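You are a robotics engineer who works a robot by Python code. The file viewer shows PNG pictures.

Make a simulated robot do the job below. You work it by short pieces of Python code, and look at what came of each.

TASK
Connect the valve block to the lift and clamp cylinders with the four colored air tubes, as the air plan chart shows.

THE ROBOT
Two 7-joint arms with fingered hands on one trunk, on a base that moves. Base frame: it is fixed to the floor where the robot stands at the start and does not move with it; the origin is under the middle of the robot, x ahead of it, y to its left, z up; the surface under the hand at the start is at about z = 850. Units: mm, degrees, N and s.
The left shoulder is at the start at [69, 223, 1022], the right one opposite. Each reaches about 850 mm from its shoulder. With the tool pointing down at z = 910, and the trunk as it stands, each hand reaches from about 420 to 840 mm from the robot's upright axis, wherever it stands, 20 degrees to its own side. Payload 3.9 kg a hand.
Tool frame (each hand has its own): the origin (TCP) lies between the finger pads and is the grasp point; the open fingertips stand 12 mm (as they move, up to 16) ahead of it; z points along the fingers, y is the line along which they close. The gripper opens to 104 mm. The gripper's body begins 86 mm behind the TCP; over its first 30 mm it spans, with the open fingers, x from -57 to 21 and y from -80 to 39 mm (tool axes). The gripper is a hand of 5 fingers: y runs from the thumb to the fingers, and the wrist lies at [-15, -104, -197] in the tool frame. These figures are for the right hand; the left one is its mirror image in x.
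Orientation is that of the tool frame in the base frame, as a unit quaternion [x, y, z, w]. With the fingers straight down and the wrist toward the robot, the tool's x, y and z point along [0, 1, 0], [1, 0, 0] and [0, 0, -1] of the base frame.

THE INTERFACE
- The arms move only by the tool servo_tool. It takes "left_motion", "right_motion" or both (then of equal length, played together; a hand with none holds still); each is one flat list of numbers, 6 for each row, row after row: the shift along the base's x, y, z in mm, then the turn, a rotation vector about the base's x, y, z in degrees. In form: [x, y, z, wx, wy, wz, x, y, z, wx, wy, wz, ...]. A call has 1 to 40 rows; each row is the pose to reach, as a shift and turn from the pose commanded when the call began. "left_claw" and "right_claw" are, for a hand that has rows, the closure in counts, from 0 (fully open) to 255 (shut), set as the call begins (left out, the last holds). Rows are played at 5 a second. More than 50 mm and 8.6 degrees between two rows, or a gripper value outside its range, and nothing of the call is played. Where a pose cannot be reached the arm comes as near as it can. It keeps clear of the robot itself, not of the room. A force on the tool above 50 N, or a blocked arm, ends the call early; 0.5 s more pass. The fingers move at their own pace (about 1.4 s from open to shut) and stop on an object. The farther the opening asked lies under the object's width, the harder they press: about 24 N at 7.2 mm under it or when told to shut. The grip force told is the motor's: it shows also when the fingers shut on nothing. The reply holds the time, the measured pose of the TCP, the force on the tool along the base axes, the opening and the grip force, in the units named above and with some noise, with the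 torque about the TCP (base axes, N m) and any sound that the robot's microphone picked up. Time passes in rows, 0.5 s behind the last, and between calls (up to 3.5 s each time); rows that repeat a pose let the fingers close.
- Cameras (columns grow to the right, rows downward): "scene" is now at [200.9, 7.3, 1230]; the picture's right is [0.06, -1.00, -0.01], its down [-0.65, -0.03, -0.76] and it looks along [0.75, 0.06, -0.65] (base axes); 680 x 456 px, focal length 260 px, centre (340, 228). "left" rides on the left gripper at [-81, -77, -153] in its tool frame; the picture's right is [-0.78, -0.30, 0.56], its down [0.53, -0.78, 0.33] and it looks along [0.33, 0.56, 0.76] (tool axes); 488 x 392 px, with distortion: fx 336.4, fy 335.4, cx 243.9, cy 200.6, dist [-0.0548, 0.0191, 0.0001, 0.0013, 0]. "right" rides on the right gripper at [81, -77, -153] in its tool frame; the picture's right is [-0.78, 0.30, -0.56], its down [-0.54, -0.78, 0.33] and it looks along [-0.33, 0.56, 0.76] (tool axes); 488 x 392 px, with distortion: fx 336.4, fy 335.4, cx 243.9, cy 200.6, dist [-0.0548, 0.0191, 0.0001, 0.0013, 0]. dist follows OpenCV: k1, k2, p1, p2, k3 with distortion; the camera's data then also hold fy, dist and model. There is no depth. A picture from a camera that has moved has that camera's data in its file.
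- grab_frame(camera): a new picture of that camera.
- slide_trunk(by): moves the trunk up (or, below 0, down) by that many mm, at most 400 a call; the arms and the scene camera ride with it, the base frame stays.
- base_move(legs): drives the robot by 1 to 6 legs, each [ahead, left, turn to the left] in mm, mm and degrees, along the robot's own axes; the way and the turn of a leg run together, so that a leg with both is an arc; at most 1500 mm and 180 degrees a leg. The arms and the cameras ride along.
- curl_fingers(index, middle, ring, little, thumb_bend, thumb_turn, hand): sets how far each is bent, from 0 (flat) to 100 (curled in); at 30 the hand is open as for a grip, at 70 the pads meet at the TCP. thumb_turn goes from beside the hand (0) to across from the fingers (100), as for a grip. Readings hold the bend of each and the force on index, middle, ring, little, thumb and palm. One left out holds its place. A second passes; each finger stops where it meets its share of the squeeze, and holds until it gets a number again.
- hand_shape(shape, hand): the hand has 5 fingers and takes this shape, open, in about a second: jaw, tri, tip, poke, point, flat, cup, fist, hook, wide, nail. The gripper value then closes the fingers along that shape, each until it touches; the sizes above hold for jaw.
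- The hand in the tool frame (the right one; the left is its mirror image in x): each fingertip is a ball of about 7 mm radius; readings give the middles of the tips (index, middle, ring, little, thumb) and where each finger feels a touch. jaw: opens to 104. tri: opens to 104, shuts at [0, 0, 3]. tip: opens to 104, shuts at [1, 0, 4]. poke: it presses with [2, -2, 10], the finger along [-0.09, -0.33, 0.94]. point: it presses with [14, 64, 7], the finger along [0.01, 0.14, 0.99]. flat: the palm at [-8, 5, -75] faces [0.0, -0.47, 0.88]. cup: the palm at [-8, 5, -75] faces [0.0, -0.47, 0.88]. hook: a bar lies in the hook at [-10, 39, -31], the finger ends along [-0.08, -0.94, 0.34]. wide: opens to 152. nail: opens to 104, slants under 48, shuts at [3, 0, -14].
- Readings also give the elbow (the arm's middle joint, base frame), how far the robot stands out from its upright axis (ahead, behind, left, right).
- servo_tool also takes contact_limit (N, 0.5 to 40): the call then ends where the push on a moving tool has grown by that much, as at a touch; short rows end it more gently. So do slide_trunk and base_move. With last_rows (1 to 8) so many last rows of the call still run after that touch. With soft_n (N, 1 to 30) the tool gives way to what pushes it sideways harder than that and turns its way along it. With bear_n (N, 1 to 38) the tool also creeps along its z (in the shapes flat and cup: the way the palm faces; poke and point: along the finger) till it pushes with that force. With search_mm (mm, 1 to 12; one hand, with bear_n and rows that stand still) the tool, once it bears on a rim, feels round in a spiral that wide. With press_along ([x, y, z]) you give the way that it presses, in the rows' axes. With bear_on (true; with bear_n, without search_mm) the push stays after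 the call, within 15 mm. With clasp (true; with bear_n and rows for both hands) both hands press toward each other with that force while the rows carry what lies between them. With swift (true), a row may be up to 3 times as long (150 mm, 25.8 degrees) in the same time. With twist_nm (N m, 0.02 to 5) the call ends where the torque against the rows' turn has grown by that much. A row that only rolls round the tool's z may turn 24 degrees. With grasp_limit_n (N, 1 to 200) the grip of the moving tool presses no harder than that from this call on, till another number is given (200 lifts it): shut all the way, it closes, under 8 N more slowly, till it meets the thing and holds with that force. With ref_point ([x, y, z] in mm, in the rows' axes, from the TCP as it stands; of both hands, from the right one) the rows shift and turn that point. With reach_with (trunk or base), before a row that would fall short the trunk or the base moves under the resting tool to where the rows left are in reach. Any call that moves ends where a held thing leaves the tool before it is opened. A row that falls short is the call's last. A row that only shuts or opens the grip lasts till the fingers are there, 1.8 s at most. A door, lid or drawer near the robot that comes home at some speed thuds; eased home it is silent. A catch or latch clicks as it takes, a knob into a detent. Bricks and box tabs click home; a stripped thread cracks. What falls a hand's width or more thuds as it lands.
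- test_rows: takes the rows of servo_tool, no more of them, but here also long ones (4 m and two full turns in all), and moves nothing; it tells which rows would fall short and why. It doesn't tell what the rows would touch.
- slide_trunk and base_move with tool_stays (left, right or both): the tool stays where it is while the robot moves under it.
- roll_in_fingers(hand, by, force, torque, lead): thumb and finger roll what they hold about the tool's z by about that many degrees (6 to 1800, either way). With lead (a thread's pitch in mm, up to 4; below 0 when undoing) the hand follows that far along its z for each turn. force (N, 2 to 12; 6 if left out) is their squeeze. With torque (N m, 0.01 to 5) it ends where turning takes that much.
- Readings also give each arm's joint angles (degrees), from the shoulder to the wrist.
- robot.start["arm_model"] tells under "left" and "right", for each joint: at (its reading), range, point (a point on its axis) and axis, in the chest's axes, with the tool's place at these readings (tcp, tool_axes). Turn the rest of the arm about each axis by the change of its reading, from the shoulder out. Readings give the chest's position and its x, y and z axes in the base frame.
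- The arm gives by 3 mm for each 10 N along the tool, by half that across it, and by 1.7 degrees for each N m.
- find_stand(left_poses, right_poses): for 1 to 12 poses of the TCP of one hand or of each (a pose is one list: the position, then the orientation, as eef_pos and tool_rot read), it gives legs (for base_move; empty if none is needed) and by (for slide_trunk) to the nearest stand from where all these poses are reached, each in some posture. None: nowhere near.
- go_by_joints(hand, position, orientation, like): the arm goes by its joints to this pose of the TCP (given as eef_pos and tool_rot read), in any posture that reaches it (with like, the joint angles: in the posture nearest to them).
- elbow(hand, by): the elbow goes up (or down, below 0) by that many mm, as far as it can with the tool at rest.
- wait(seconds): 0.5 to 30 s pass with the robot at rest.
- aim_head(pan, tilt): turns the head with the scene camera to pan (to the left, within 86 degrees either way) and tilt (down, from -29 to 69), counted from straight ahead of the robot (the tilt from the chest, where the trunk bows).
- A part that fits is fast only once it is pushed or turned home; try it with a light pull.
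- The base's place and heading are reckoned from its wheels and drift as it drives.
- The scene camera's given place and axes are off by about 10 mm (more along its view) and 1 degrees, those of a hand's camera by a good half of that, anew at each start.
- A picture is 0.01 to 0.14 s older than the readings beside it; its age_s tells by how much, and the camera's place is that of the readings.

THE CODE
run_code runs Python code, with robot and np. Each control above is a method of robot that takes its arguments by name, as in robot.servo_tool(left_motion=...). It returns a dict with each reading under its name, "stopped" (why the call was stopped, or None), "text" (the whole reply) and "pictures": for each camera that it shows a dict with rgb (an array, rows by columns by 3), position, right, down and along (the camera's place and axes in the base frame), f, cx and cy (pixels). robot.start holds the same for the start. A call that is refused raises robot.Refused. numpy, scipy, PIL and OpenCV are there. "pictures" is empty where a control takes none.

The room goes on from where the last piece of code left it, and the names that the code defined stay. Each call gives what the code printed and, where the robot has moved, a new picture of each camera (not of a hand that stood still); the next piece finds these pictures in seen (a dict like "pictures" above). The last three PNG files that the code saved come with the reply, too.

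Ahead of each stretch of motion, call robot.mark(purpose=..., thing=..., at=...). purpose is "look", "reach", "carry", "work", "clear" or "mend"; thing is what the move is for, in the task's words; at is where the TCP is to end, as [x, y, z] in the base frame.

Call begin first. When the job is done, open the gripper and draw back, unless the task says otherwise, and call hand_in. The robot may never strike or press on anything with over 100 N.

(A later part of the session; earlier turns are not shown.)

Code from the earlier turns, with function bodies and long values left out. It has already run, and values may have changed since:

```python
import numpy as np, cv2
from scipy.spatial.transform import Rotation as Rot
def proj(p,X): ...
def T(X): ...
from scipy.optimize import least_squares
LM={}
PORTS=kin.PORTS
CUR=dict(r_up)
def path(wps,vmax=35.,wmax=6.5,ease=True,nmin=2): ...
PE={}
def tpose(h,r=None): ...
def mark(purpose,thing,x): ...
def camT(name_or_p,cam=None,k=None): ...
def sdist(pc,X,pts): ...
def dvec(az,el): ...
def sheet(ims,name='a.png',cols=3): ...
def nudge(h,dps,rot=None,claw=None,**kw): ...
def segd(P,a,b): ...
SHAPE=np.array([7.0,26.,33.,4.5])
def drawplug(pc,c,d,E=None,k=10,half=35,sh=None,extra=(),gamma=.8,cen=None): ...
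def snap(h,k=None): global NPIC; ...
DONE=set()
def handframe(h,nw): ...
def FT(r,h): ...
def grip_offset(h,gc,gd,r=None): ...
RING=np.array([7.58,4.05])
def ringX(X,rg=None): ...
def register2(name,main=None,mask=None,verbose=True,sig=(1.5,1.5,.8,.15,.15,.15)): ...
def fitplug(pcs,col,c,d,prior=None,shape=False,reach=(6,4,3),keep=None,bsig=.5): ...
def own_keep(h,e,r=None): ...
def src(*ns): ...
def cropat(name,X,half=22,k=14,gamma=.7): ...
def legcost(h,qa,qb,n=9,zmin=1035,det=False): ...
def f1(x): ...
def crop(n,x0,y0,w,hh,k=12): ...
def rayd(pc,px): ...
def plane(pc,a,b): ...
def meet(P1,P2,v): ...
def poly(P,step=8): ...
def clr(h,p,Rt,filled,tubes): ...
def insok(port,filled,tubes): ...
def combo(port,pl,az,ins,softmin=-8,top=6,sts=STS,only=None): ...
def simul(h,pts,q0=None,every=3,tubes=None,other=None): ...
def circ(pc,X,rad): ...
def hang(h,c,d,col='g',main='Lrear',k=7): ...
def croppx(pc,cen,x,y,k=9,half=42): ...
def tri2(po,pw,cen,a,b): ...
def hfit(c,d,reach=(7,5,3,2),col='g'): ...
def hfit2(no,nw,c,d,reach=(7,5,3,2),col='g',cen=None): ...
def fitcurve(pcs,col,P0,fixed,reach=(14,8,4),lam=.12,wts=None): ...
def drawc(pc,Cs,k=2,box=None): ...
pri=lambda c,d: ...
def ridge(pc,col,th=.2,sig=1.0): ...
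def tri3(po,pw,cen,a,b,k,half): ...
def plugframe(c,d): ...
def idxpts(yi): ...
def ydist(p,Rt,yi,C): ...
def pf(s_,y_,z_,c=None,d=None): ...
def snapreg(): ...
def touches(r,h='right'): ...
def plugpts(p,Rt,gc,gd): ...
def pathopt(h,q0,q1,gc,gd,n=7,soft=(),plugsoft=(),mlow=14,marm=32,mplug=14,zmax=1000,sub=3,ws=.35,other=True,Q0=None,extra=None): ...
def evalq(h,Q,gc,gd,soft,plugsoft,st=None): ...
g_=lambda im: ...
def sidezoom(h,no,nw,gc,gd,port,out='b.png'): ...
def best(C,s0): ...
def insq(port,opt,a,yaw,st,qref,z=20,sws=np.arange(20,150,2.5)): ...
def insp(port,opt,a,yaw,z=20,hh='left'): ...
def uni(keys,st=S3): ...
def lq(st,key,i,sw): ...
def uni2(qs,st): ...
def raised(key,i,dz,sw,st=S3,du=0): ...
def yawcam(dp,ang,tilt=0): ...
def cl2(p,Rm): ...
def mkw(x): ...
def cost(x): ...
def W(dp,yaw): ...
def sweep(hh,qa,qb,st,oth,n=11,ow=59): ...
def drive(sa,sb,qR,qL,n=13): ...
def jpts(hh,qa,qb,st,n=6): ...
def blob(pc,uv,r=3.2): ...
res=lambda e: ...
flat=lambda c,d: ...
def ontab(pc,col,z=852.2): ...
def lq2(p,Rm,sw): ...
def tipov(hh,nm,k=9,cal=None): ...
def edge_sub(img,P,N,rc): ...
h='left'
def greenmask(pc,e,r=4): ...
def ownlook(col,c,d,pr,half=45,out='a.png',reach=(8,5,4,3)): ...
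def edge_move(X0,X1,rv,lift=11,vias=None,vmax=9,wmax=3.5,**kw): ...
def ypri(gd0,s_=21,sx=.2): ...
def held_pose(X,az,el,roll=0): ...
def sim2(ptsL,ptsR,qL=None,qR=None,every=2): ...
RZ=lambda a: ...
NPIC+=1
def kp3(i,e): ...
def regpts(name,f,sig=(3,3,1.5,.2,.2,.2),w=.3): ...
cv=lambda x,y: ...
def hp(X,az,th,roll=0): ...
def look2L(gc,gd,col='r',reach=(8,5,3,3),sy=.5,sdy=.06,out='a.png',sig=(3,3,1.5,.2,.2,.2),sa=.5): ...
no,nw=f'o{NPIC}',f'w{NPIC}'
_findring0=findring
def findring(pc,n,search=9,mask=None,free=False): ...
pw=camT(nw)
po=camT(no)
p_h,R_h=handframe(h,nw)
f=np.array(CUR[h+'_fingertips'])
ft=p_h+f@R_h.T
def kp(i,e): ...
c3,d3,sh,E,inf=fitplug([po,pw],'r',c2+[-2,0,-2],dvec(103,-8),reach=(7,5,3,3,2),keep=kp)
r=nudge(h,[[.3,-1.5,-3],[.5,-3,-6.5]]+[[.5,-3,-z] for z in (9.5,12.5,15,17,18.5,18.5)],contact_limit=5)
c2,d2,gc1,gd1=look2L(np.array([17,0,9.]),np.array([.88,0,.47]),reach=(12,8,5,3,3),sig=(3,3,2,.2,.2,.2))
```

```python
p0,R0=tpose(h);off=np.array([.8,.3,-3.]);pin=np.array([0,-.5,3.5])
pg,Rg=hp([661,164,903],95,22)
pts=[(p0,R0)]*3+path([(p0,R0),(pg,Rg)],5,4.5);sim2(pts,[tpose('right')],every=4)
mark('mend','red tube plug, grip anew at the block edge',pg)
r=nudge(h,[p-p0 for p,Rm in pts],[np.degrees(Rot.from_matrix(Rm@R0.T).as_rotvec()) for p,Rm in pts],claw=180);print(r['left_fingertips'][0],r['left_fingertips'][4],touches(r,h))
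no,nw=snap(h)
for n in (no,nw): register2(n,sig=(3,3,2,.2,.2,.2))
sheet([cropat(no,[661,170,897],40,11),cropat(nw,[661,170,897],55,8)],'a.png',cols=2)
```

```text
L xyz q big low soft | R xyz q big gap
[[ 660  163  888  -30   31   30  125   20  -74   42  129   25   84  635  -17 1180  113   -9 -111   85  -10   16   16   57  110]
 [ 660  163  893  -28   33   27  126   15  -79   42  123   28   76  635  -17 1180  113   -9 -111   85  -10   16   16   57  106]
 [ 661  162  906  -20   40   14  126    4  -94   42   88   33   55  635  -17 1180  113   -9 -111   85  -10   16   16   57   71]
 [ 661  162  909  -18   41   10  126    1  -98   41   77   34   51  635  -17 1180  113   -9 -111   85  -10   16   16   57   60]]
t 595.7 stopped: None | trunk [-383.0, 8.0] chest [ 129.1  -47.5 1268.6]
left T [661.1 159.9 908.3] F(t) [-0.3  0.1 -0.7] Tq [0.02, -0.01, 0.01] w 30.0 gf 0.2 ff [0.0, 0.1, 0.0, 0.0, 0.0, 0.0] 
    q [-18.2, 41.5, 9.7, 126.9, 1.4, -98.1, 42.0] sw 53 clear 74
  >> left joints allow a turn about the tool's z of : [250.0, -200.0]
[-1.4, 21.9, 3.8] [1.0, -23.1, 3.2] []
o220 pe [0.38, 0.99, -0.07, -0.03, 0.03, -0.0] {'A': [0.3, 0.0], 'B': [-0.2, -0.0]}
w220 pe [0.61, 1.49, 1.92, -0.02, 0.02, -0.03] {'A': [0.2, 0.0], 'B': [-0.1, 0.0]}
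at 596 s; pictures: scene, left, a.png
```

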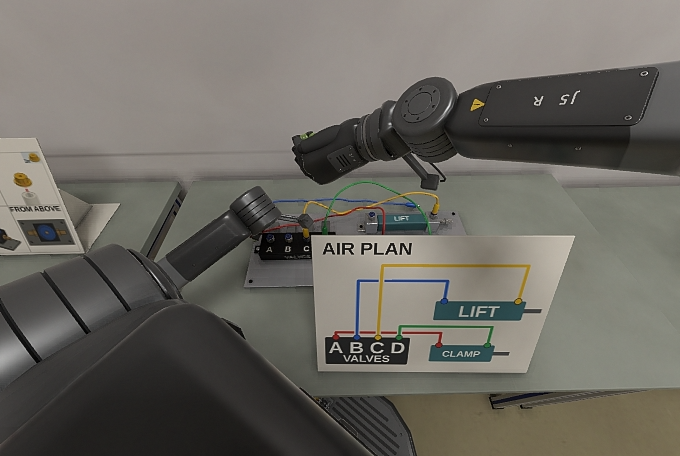

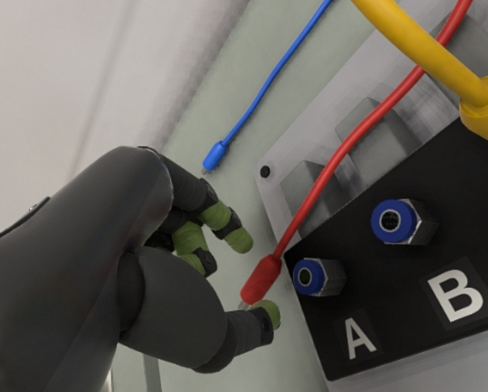

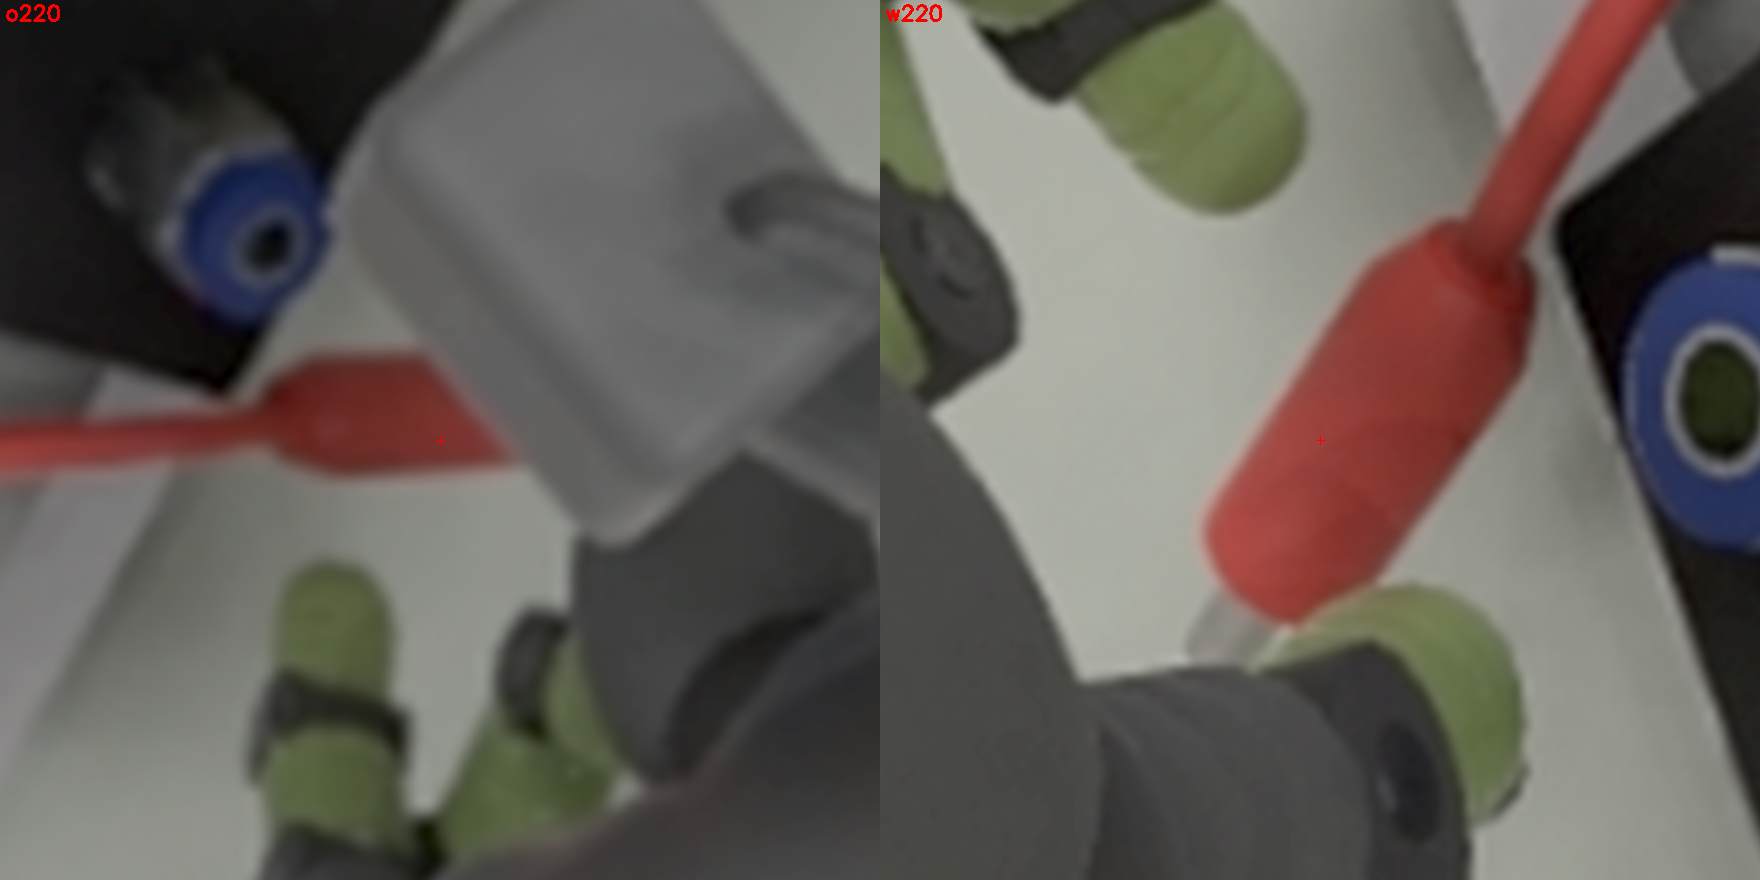

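```python
po,pw=camT(no),camT(nw);p_h,R_h=handframe(h,nw);f=np.array(CUR[h+'_fingertips']);ft=p_h+f@R_h.T;print('tcp-read',p_h-tpose(h)[0])
def cpx(nm,X,x,y,half,k): u,v=proj(camT(nm),np.array(X,float))[0];return np.array([u-half+x/k,v-half+y/k])
Xc=[661,170,897];a_,b_=cpx(no,Xc,425,350,40,11),cpx(no,Xc,520,465,40,11)
def kp(i,e):
    if i==1: return own_keep(h,e)
    return segd(e,a_,b_)>1.6
c3,d3,sh,E,inf=fitplug([po,pw],'r',[661,181,892],dvec(98,-15),reach=(8,5,3,3,2),keep=kp);gc1,gd1=(c3-p_h)@R_h,d3@R_h;print(c3,'az %.1f el %.1f'%(np.degrees(np.arctan2(d3[1],d3[0])),np.degrees(np.arcsin(d3[2]))),inf,gc1,gd1.round(3).tolist());grip_offset(h,gc1,gd1);print(ft[[0,4]],'s21',c3-21*d3)
sheet([drawplug(pc,c3,d3,e,k=k_,half=hf,extra=[(circ(pc,ft[j],7),(255,255,0)) for j in (0,4)]) for pc,e,k_,hf in zip((po,pw),E,(15,8),(30,56))],'a.png',cols=2)
```

```text
tcp-read [ 0.2  1.1 -1.6]
[654.4 176.9 898.2] az 106.7 el -1.1 [(40, -0.43, 0.15), (56, -0.53, 0.05)] [12.1 -5.5 14. ] [0.899, -0.203, 0.387]
outward of index 4.4, of thumb 5.8; pinch 16.1 behind the front
[[683.1 163.  902.7]
 [638.1 161.1 904.1]] s21 [660.4 156.8 898.7]
at 596 s; pictures: a.png
```

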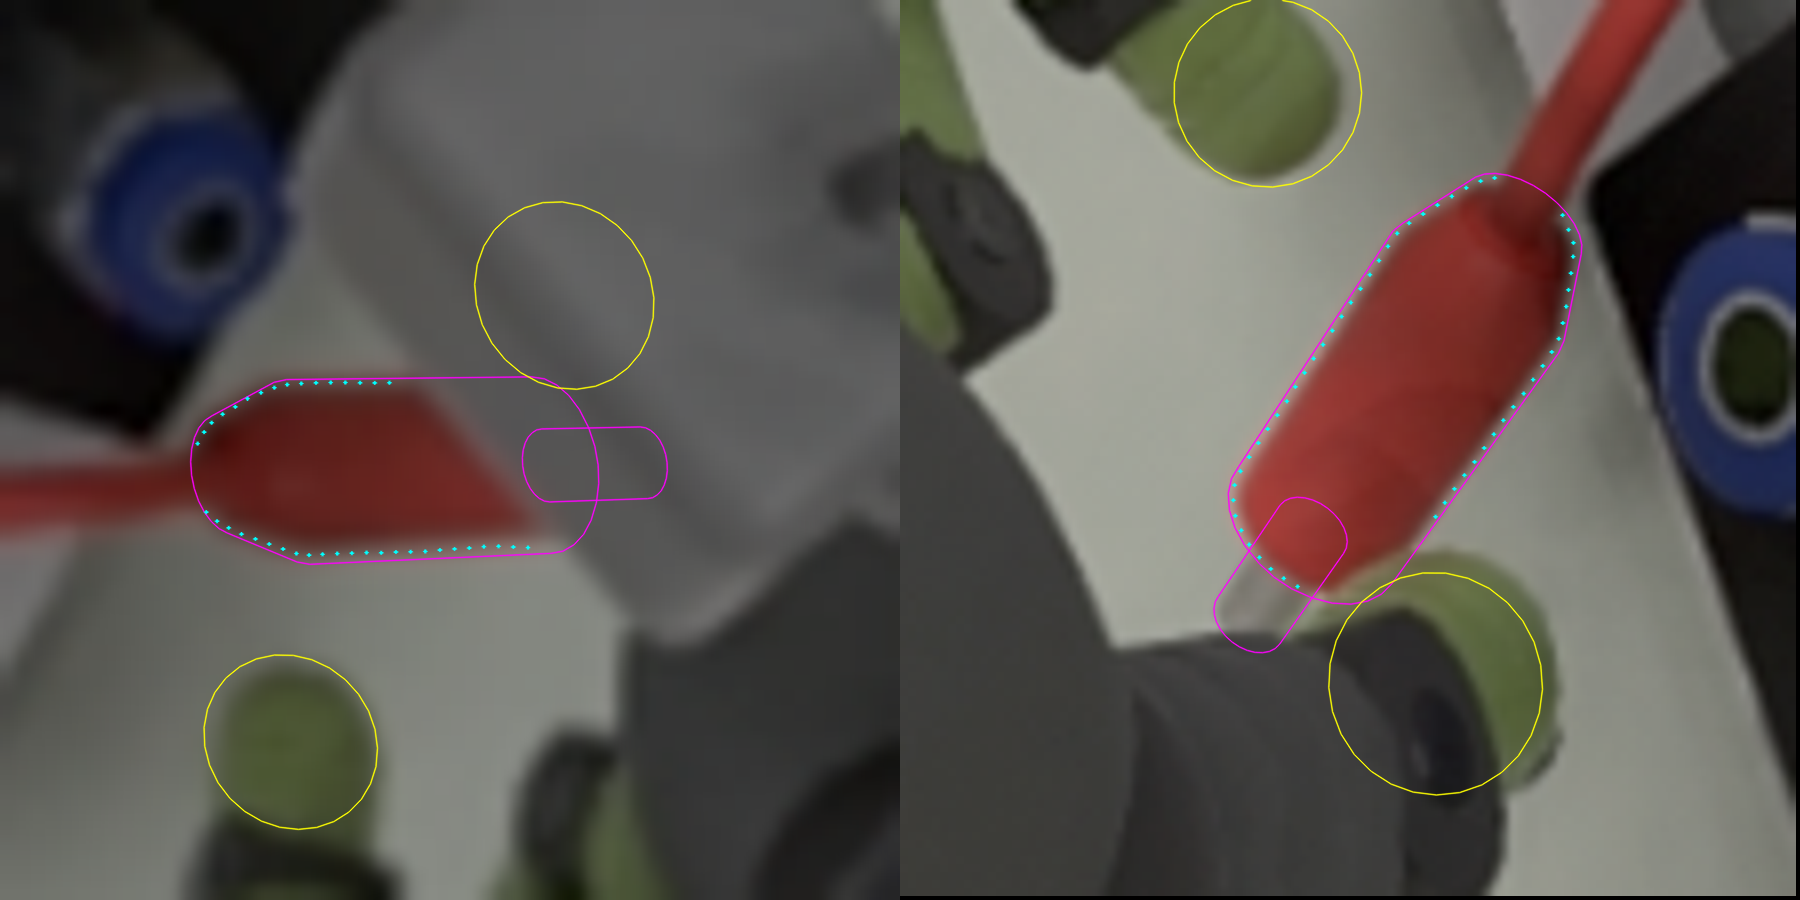

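```python
p0,R0=tpose(h);off=p_h-p0;pin=np.array([-.2,-.7,3.5]);X=c3-19.5*d3+[0,0,-.4]
pg,Rg=hp(X,101,28,6);pts=path([(p0,R0),(pg,Rg)],3,3);pts+=[pts[-1]];sim2(pts,[tpose('right')],every=4)
r=nudge(h,[p-p0 for p,Rm in pts],[np.degrees(Rot.from_matrix(Rm@R0.T).as_rotvec()) for p,Rm in pts],claw=202,contact_limit=4);print(r['left_fingertips'][0],r['left_fingertips'][4],touches(r,h))
no,nw=snap(h)
for n in (no,nw): register2(n,sig=(3,3,2,.2,.2,.2))
po,pw=camT(no),camT(nw);p_h,R_h=handframe(h,nw);f=np.array(CUR[h+'_fingertips']);ft=p_h+f@R_h.T;print('tcp-read',p_h-tpose(h)[0])
c4,d4,sh,E,inf=fitplug([pw],'r',c3,d3,reach=(6,4,3,2),keep=lambda i,e:own_keep(h,e),prior=lambda c,d:[((c-31*d)[2]-898.7)/.2,(d[2]-d3[2])/.03]);gc1,gd1=(c4-p_h)@R_h,d4@R_h
print(c4,'az %.1f el %.1f'%(np.degrees(np.arctan2(d4[1],d4[0])),np.degrees(np.arcsin(d4[2]))),inf,gc1,gd1.round(3).tolist(),'s20',gc1-20*gd1);grip_offset(h,gc1,gd1);print(ft[[0,4]])
sheet([drawplug(pc,c4,d4,e,k=k_,half=hf,extra=[(circ(pc,ft[j],7),(255,255,0)) for j in (0,4)]) for pc,e,k_,hf in zip((po,pw),(None,E[0]),(15,8),(30,56))],'a.png',cols=2)
```

```text
L xyz q big low soft | R xyz q big gap
[[ 661  159  908  -16   42    8  125    1  -99   42   74   32   48  635  -17 1180  113   -9 -111   85  -10   16   16   58   56]
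 [ 661  156  903   -7   40    2  119    0 -110   42   75   27   25  635  -17 1180  113   -9 -111   85  -10   16   16   58   34]
 [ 661  156  903   -6   40    2  119   -1 -111   42   76   27   24  635  -17 1180  113   -9 -111   85  -10   16   16   58   33]]
t 597.2 stopped: None | trunk [-383.0, 8.0] chest [ 129.3  -47.8 1268.6]
left T [661.1 155.8 902. ] F(t) [ 0.1  0.6 -0.1] Tq [0.0, 0.03, 0.03] w 22.4 gf 0.0 ff [0.1, 0.0, 0.1, 0.0, 0.0, 0.0] 
    q [-6.6, 40.3, 2.1, 119.7, -0.8, -111.0, 42.3] sw 48 clear 73
  >> left joints allow a turn about the tool's z of : [240.0, -10.0]
[0.4, 16.5, 4.1] [-0.6, -19.1, 2.7] []
o221 pe [0.12, 0.24, 0.08, -0.01, 0.01, -0.0] {'B': [0.0, 0.0]}
w221 pe [0.81, 0.51, -0.11, -0.01, 0.01, -0.0] {'A': [0.0, 0.0]}
tcp-read [ 0.1 -2.   1.2]
[655.6 177.2 898.2] az 107.3 el -1.0 [(52, -0.45, 0.04)] [18.9  0.6 15.7] [0.871, -0.059, 0.488] s20 [1.5 1.8 5.9]
outward of index 1.1, of thumb 1.9; pinch 22.4 behind the front
[[676.3 159.9 898.3]
 [642.3 149.9 902.2]]
at 597 s; pictures: scene, left, a.png
```

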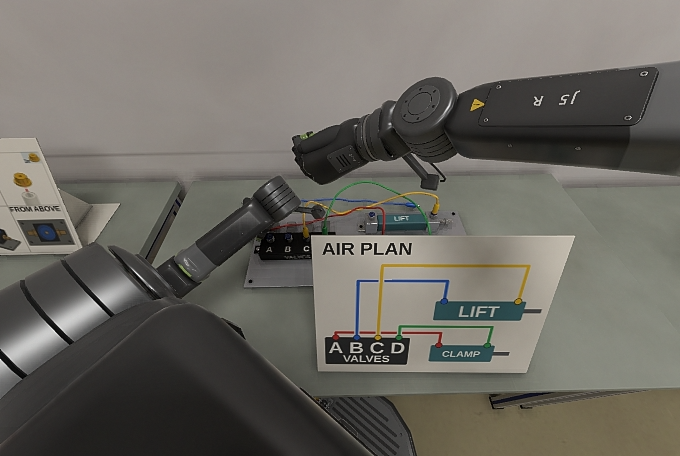

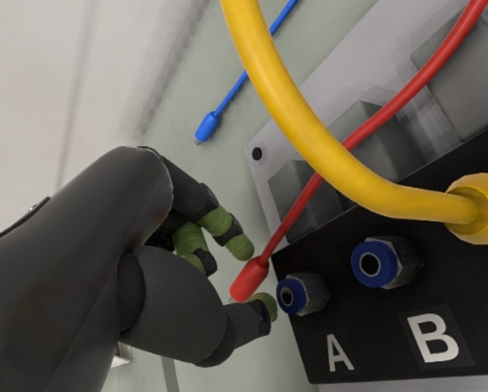

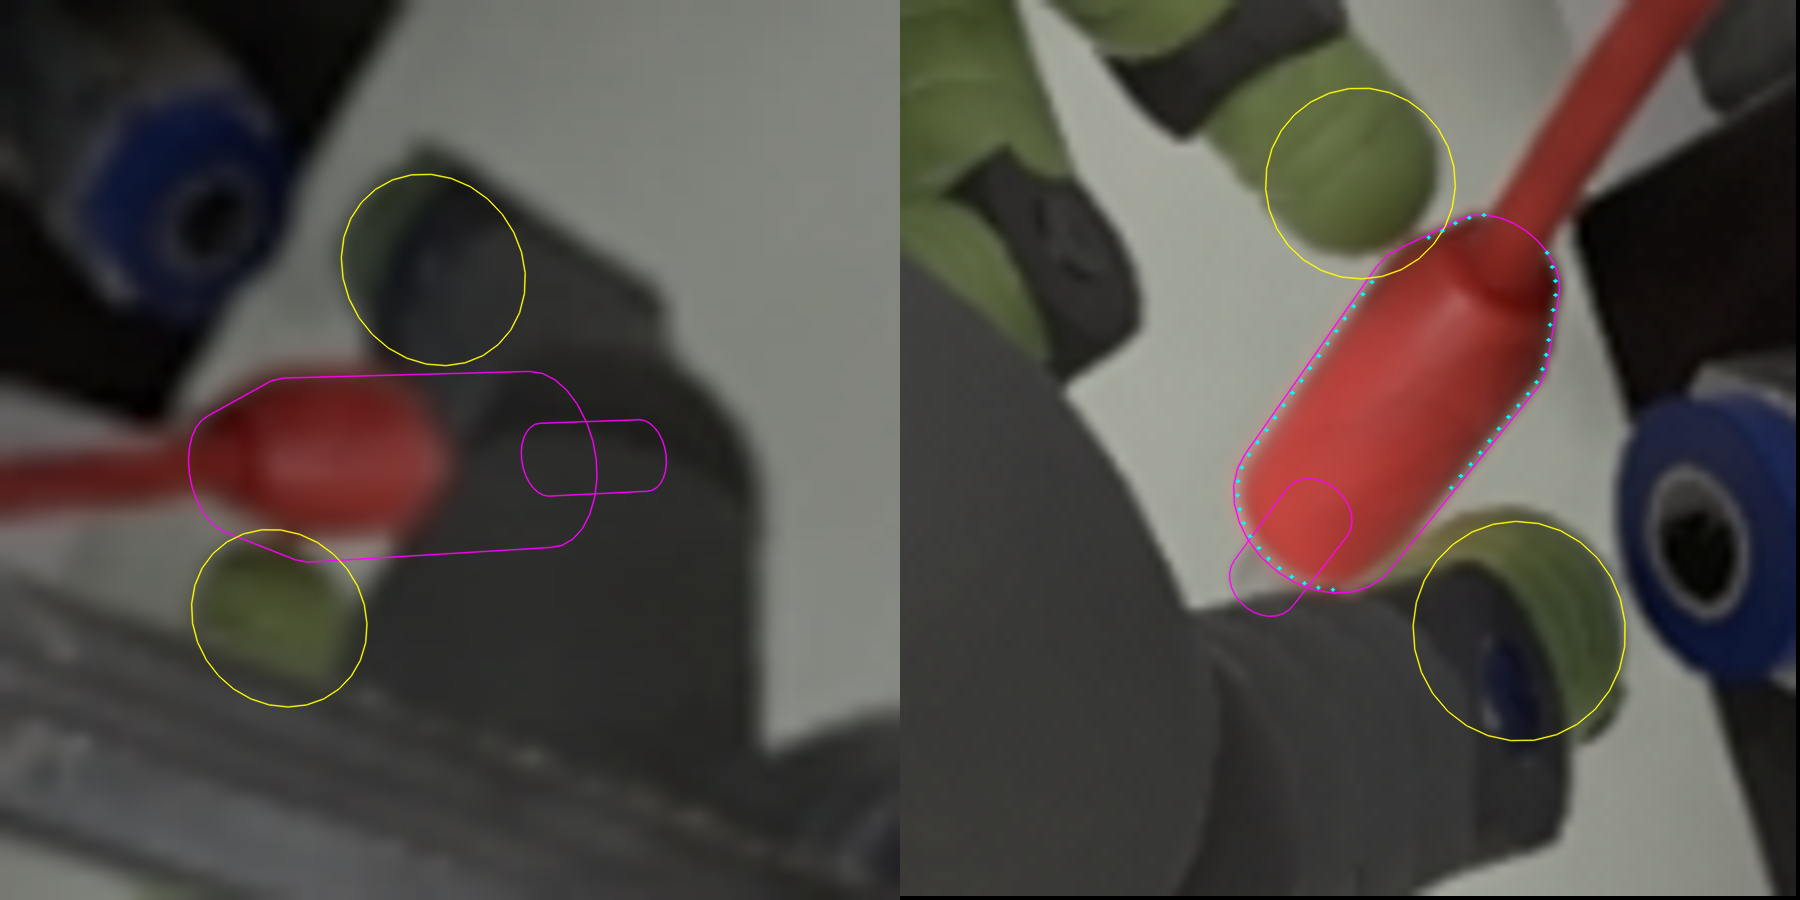

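```python
pw=camT(nw);oA,oB=findring(pw,'A'),findring(pw,'B',search=12);print(oA[0],oA[2],oB[0],oB[2],len(oB[1]))
fp={'A':proj(pw,np.array(PORTS['A']))[0]+oA[0],'B':proj(pw,np.array(PORTS['B']))[0]+oB[0],'hBL':blob(pw,proj(pw,T(LM['hBL']))[0],7)}
regpts(nw,fp,sig=(3,3,3,.2,.2,.2));pw=camT(nw);p_h,R_h=handframe(h,nw);ft=p_h+f@R_h.T;print('tcp-read',p_h-tpose(h)[0])
c4,d4,sh,E,inf=fitplug([pw],'r',c3,d3,reach=(6,4,3,2),keep=lambda i,e:own_keep(h,e),prior=lambda c,d:[((c-31*d)[2]-898.7)/.2,(d[2]-d3[2])/.03]);gc1,gd1=(c4-p_h)@R_h,d4@R_h
print(c4,'az %.1f el %.1f'%(np.degrees(np.arctan2(d4[1],d4[0])),np.degrees(np.arcsin(d4[2]))),inf,gc1,gd1.round(3).tolist(),'s20',gc1-20*gd1);grip_offset(h,gc1,gd1);print(ft[[0,4]])
sheet([drawplug(pc,c4,d4,e,k=k_,half=hf,extra=[(circ(pc,ft[j],7),(255,255,0)) for j in (0,4)]) for pc,e,k_,hf in zip((po,pw),(None,E[0]),(15,8),(30,56))],'a.png',cols=2)
```

```text
[-0. -0.] 0.10686941857602505 [ 2.2 -0. ] 0.10634522786369871 46
w221 [1.14, 0.54, 3.15, -0.31, 0.03, -0.03] [[-0.0, 0.1], [0.0, -0.1], [0.0, 0.1]]
tcp-read [ 0.1  0.5 -0.8]
[655.2 176.6 898.1] az 107.4 el -1.1 [(52, -0.58, 0.04)] [17.2 -0.6 12.7] [0.869, -0.056, 0.491] s20 [-0.2  0.5  2.9]
outward of index -0.7, of thumb 0.0; pinch 19.6 behind the front
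[[676.3 162.4 896.3]
 [642.4 152.3 900.2]]
at 597 s; pictures: a.png
```

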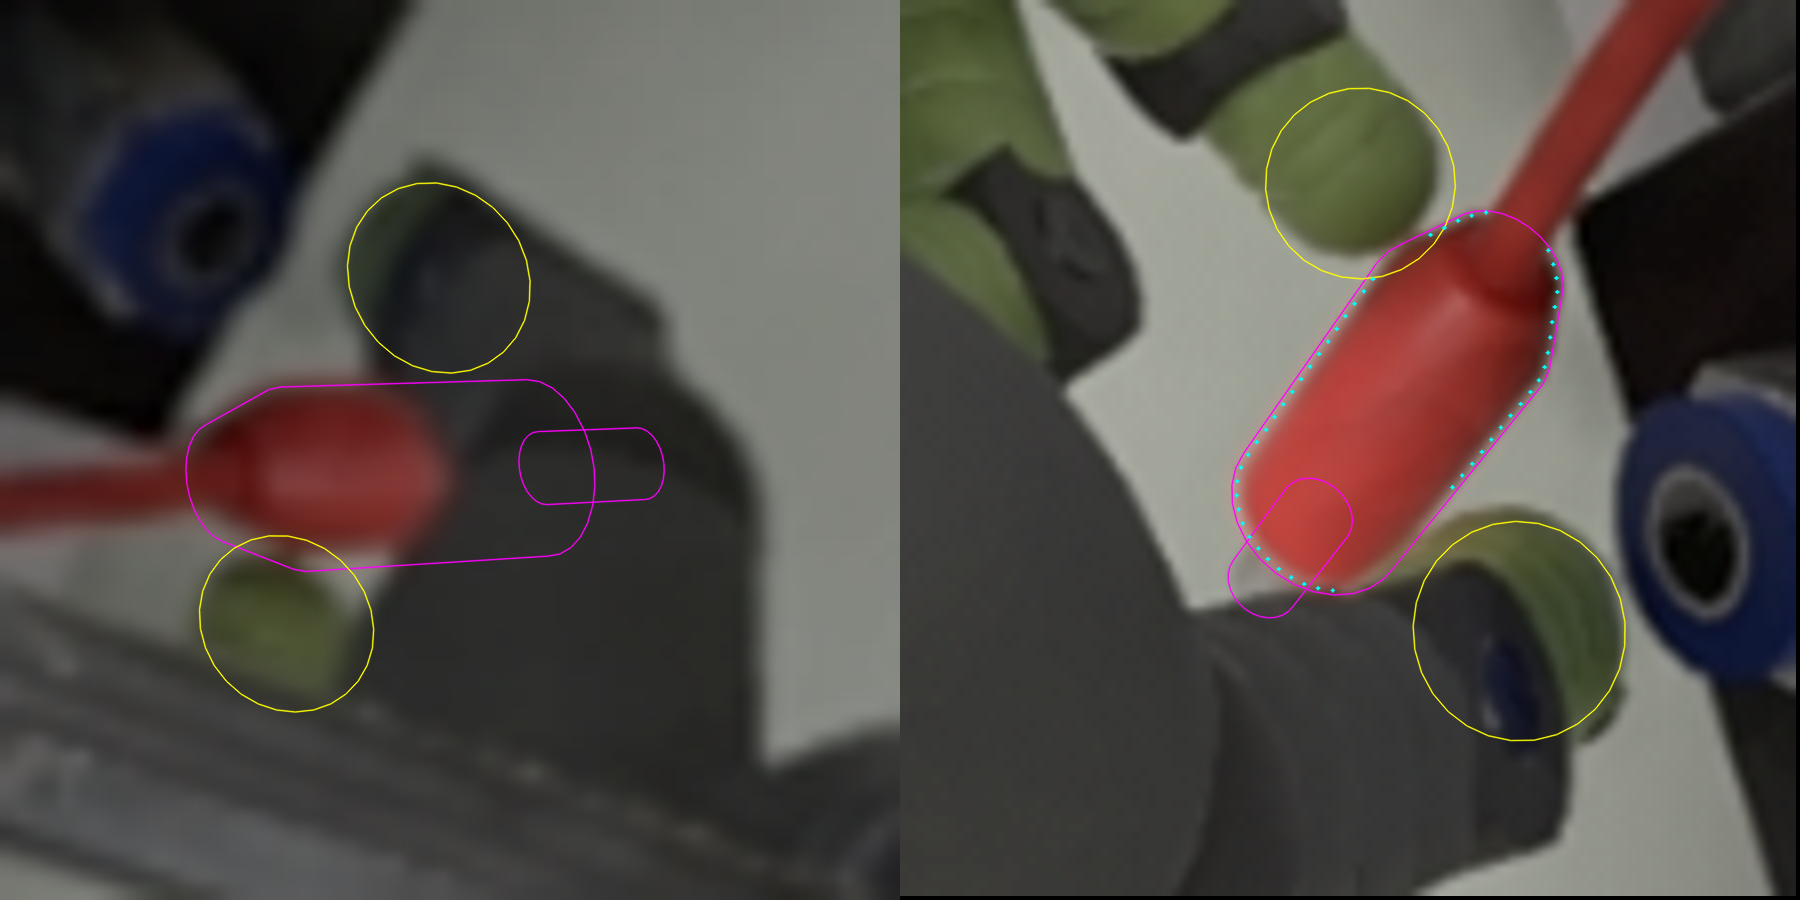

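```python
dp=R_h@np.array([0,.8,0])
r=nudge(h,[dp]*5,claw=255,grasp_limit_n=13);print(r['left_fingertips'][0],r['left_fingertips'][4],touches(r,h),r['left_bend'])
c2,d2,gc1,gd1=ownlook('r',c4,d4,ypri(gd1,20),reach=(6,4,3))
```

```text
t 599.4 stopped: stopped in row 5 (left hand): the held thing left the tool; the commanded pose is now the measured one | trunk [-383.0, 8.0] chest [ 129.3  -47.7 1268.6]
left T [662.3 156.7 903. ] F(t) [ 0.7 -0.1  0.5] Tq [0.03, 0.0, 0.0] w 1.0 gf 5.2 ff [0.0, 0.0, 0.0, 0.0, 0.0, 0.1] 
    q [-6.8, 40.4, 2.4, 119.5, -0.6, -110.7, 42.2] sw 48 clear 75
  >> left_mean force : [0.01, 0.32, 0.32]
  >> right_mean force : [-0.31, -0.05, 0.09]
  >> left joints allow a turn about the tool's z of : [240.0, -10.0]
  >> stopped in row 5 (left hand) : the held thing left the tool; the commanded pose is now the measured one
[-1.5, 6.2, 3.2] [-0.4, -4.9, 1.9] [] [70.0, 95.0, 97.0, 98.0, 71.0, 100.0]
front [658.6 173.5 896.6] az 104.3 el -4.3 [(7, -0.2, 0.44)] in hand [13.4  1.2 13.2] [0.847, -0.0, 0.532] a 32.1
outward of index 0.5, of thumb 2.2; pinch 17.8 behind the front
tips [667.9 157.5 898.1] [657.2 155.2 900.7]
at 599 s; pictures: scene, left, a.png
```

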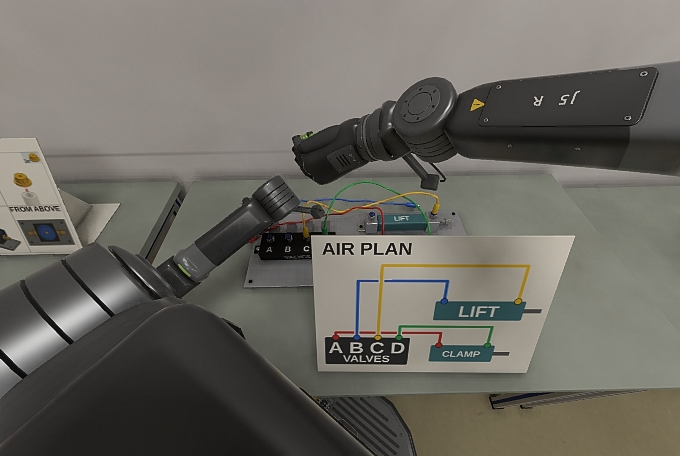

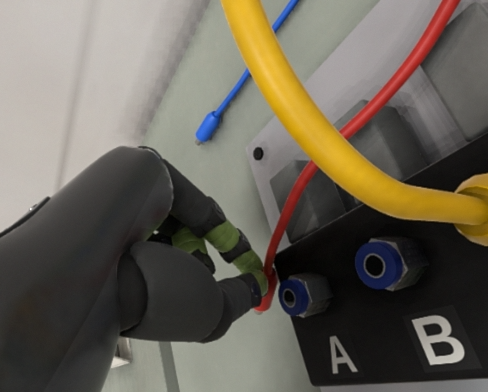

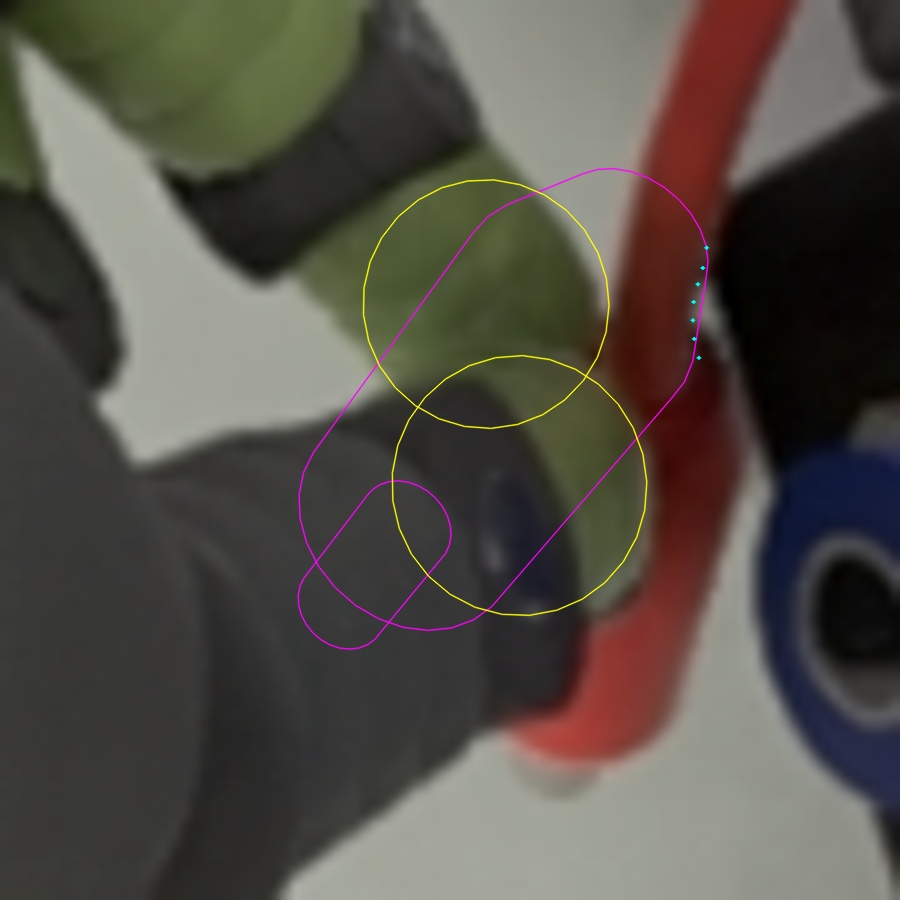

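```python
p0,R0=tpose(h);off=np.array([.1,.5,-.8]);pin=np.array([-.2,-.7,3.5])
pg,Rg=hp([663,164,904],100,10,4);pts=path([(p0,R0),(pg,Rg)],3,4);pts+=[pts[-1]];sim2(pts,[tpose('right')],every=4)
mark('mend','red tube plug, slipped out of the fingertips',pg)
r=nudge(h,[p-p0 for p,Rm in pts],[np.degrees(Rot.from_matrix(Rm@R0.T).as_rotvec()) for p,Rm in pts],claw=185);print(r['left_fingertips'][0],r['left_fingertips'][4],touches(r,h))
nw_prev=f'w{NPIC}'
def regAB(name,sig=(3,3,3,.2,.2,.2)):
    PE[name]=np.zeros(6);pc=camT(name);fp={}
    for n in ('A','B','Lrear'):
        if n in DONE: continue
        o=findring(pc,n,search=11)
        if o is not None and o[2]<.22 and len(o[1])>35: fp[n]=proj(pc,np.array(PORTS[n]))[0]+o[0]
    if fp:
        regpts(name,fp,sig);pc=camT(name)
    for n in ('hBL','hFL'):
        X=T(LM[n]);u=proj(pc,X)[0];rr=4.5*pc['f']/np.linalg.norm(X-pc['position'])
        if 12<u[0]<476 and 12<u[1]<380:
            g=pc['rgb'].astype(float).mean(2);yy,xx=np.mgrid[int(u[1])-11:int(u[1])+12,int(u[0])-11:int(u[0])+12];p_=g[yy,xx];dd=np.hypot(xx-u[0],yy-u[1]);bg=np.median(p_[(dd>rr*1.4)&(dd<rr*1.4+2.5)]);core=np.median(p_[dd<rr*.5])
            if core<bg*.55 and np.std(p_[(dd>rr*1.5)&(dd<rr*1.5+2)])<.12*bg:
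                w=np.clip(bg*.75-p_,0,bg*.75-core*1.1)*(dd<rr*1.5);fp[n]=np.array([(w*xx).sum(),(w*yy).sum()])/w.sum()
    if fp: print(list(fp),end=' ');regpts(name,fp,sig)
    else: print(name,'not registered')
no,nw=snap(h);regAB(no,(2,2,1.5,.15,.15,.15));regAB(nw)
sheet([cropat(no,[661,165,888],40,11),cropat(nw,[661,165,888],55,8)],'a.png',cols=2)
```

```text
L xyz q big low soft | R xyz q big gap
[[ 662  157  903   -7   40    4  119    0 -109   42   79   28   24  635  -16 1180  113   -9 -111   84  -10   16   16   58   35]
 [ 664  162  907  -16   37   17  124    9  -99   42  104   36   50  635  -16 1180  113   -9 -111   84  -10   16   16   58   66]
 [ 664  163  908  -18   36   21  125   11  -96   41  113   39   59  635  -16 1180  113   -9 -111   84  -10   16   16   58   77]]
t 601.2 stopped: None | trunk [-383.0, 8.0] chest [ 129.   -47.4 1268.6]
left T [663.1 165.4 907.3] F(t) [ 0.2  0.6 -0.2] Tq [0.01, 0.03, -0.03] w 26.7 gf 0.0 ff [0.0, 0.0, 0.1, 0.1, 0.0, 0.0] 
    q [-19.0, 35.9, 21.5, 125.5, 11.3, -95.3, 41.7] sw 46 clear 108
  >> left joints allow a turn about the tool's z of : [240.0, -160.0]
[-0.9, 20.8, 3.5] [0.9, -21.7, 2.7] []
o223 [0.08, 0.2, -0.12, 0.01, 0.02, -0.0] [[0.1, -0.1], [-0.1, 0.1]]
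['A', 'B', 'hBL'] o223 [-0.21, -0.02, -0.71, -0.03, 0.13, -0.08] [[-0.0, -0.1], [-0.2, -0.0], [0.3, 0.3]]
w223 [1.23, 1.7, 3.63, -0.1, 0.01, -0.11] [[0.1, 0.1], [-0.1, -0.1]]
['A', 'B', 'hBL'] w223 [1.45, 1.82, 3.32, -0.07, -0.14, -0.2] [[0.2, 0.0], [-0.1, -0.0], [-0.1, 0.0]]
at 601 s; pictures: scene, left, a.png
```

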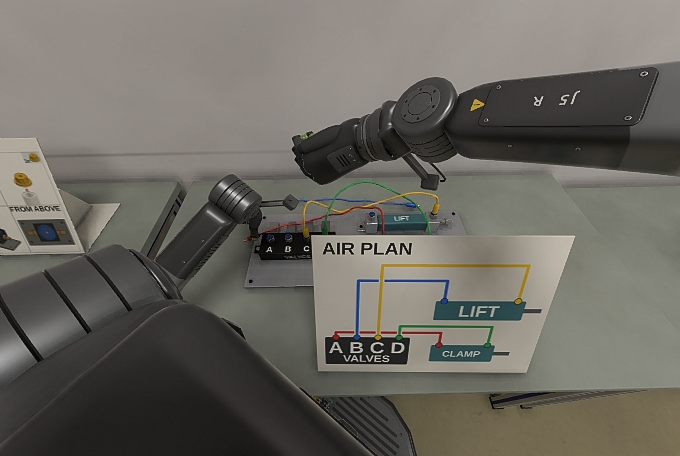

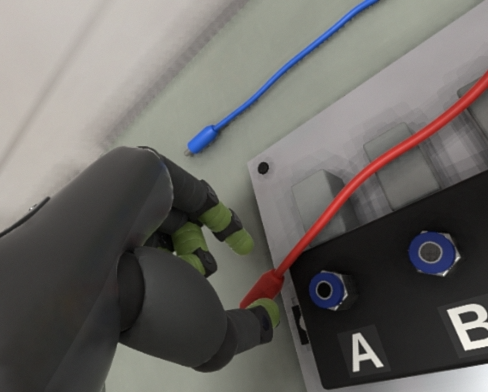

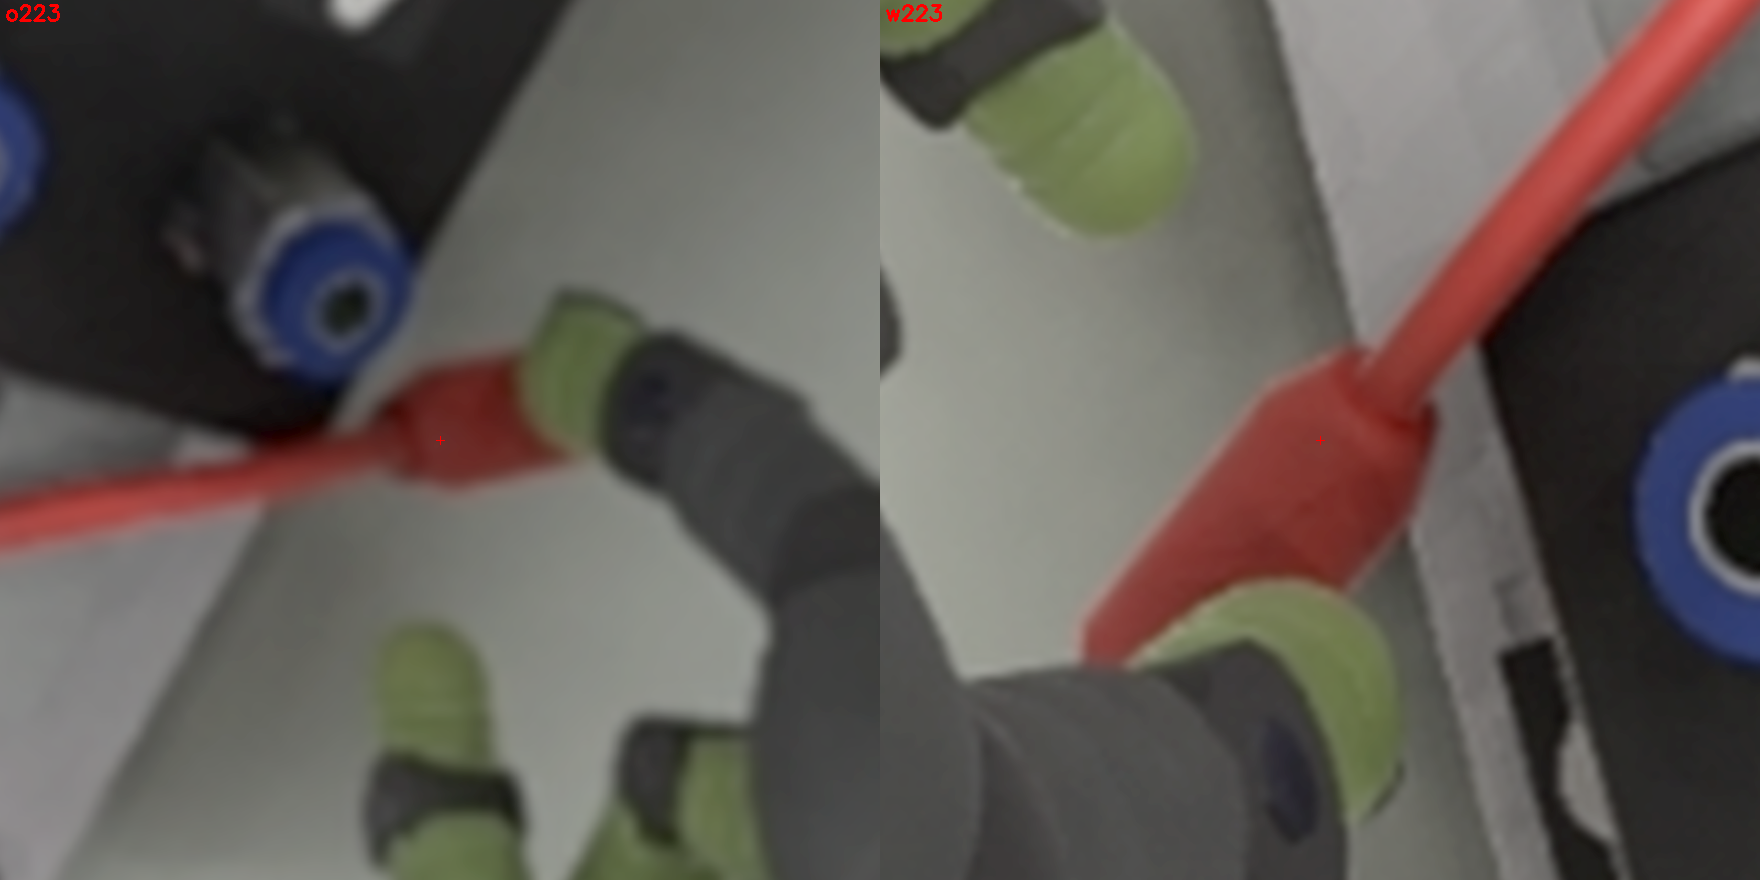

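```python
po,pw=camT(no),camT(nw);p_h,R_h=handframe(h,nw);f=np.array(CUR[h+'_fingertips']);ft=p_h+f@R_h.T;print('tcp-read',p_h-tpose(h)[0],pw['position'],po['position'])
def kp(i,e):
    if i==1: return own_keep(h,e)&(np.linalg.norm(e-proj(pw,ft[4])[0],axis=1)>19.5)
    return np.linalg.norm(e-proj(po,ft[4])[0],axis=1)>10.5*po['f']/np.linalg.norm(ft[4]-po['position'])
for bs in (.5,.03):
    c3,d3,sh,E,inf=fitplug([po,pw],'r',[653,186,887],dvec(110,-12),reach=(8,5,3,3,2),keep=kp,bsig=bs);gc1,gd1=(c3-p_h)@R_h,d3@R_h;print(c3,'az %.1f el %.1f'%(np.degrees(np.arctan2(d3[1],d3[0])),np.degrees(np.arcsin(d3[2]))),inf,'s20',c3-20*d3,'s40',c3-40*d3)
print(ft[[0,4]])
sheet([drawplug(pc,c3,d3,e,k=k_,half=hf,extra=[(circ(pc,ft[j],7),(255,255,0)) for j in (0,4)]) for pc,e,k_,hf in zip((po,pw),E,(15,8),(30,56))],'a.png',cols=2)
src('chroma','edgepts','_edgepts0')
```

```text
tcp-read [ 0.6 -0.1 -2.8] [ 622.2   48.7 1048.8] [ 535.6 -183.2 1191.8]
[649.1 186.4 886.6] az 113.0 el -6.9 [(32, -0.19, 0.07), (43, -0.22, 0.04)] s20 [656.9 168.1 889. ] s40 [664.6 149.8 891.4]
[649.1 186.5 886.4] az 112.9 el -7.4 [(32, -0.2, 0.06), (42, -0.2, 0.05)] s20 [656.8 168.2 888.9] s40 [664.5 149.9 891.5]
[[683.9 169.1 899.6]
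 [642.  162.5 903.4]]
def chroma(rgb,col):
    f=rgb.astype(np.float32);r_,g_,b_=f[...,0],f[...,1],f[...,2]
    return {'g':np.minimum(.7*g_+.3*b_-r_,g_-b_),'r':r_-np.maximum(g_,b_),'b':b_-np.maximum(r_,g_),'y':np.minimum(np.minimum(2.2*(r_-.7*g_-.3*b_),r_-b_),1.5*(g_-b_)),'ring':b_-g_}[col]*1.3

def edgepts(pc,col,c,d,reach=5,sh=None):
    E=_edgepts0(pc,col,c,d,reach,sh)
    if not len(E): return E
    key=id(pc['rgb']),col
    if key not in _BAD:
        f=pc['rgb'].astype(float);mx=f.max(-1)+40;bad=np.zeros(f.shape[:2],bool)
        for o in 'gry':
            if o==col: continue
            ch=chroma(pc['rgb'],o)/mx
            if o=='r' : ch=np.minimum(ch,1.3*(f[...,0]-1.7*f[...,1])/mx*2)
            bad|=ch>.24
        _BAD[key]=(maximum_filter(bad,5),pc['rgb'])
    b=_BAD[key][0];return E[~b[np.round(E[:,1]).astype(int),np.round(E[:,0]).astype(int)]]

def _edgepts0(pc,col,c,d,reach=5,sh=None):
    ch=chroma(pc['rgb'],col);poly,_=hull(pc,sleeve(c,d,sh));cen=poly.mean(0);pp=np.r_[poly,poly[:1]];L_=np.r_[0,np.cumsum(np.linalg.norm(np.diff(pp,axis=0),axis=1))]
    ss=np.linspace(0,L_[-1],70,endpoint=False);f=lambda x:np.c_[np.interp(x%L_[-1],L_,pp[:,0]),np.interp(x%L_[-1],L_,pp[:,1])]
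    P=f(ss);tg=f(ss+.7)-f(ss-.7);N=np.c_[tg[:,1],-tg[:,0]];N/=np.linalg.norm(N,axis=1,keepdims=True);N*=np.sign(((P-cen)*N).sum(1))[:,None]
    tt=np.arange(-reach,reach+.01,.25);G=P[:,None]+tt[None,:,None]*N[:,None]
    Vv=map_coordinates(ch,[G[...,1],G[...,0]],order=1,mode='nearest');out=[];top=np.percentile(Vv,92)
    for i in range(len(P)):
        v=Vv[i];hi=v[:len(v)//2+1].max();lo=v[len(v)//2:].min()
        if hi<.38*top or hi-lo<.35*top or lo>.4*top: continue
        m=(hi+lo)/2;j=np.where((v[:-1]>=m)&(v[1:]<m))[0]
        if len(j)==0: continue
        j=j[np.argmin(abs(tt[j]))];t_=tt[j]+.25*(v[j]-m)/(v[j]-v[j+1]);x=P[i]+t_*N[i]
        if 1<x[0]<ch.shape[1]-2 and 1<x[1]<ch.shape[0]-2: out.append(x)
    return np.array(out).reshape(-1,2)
at 601 s; pictures: a.png
```

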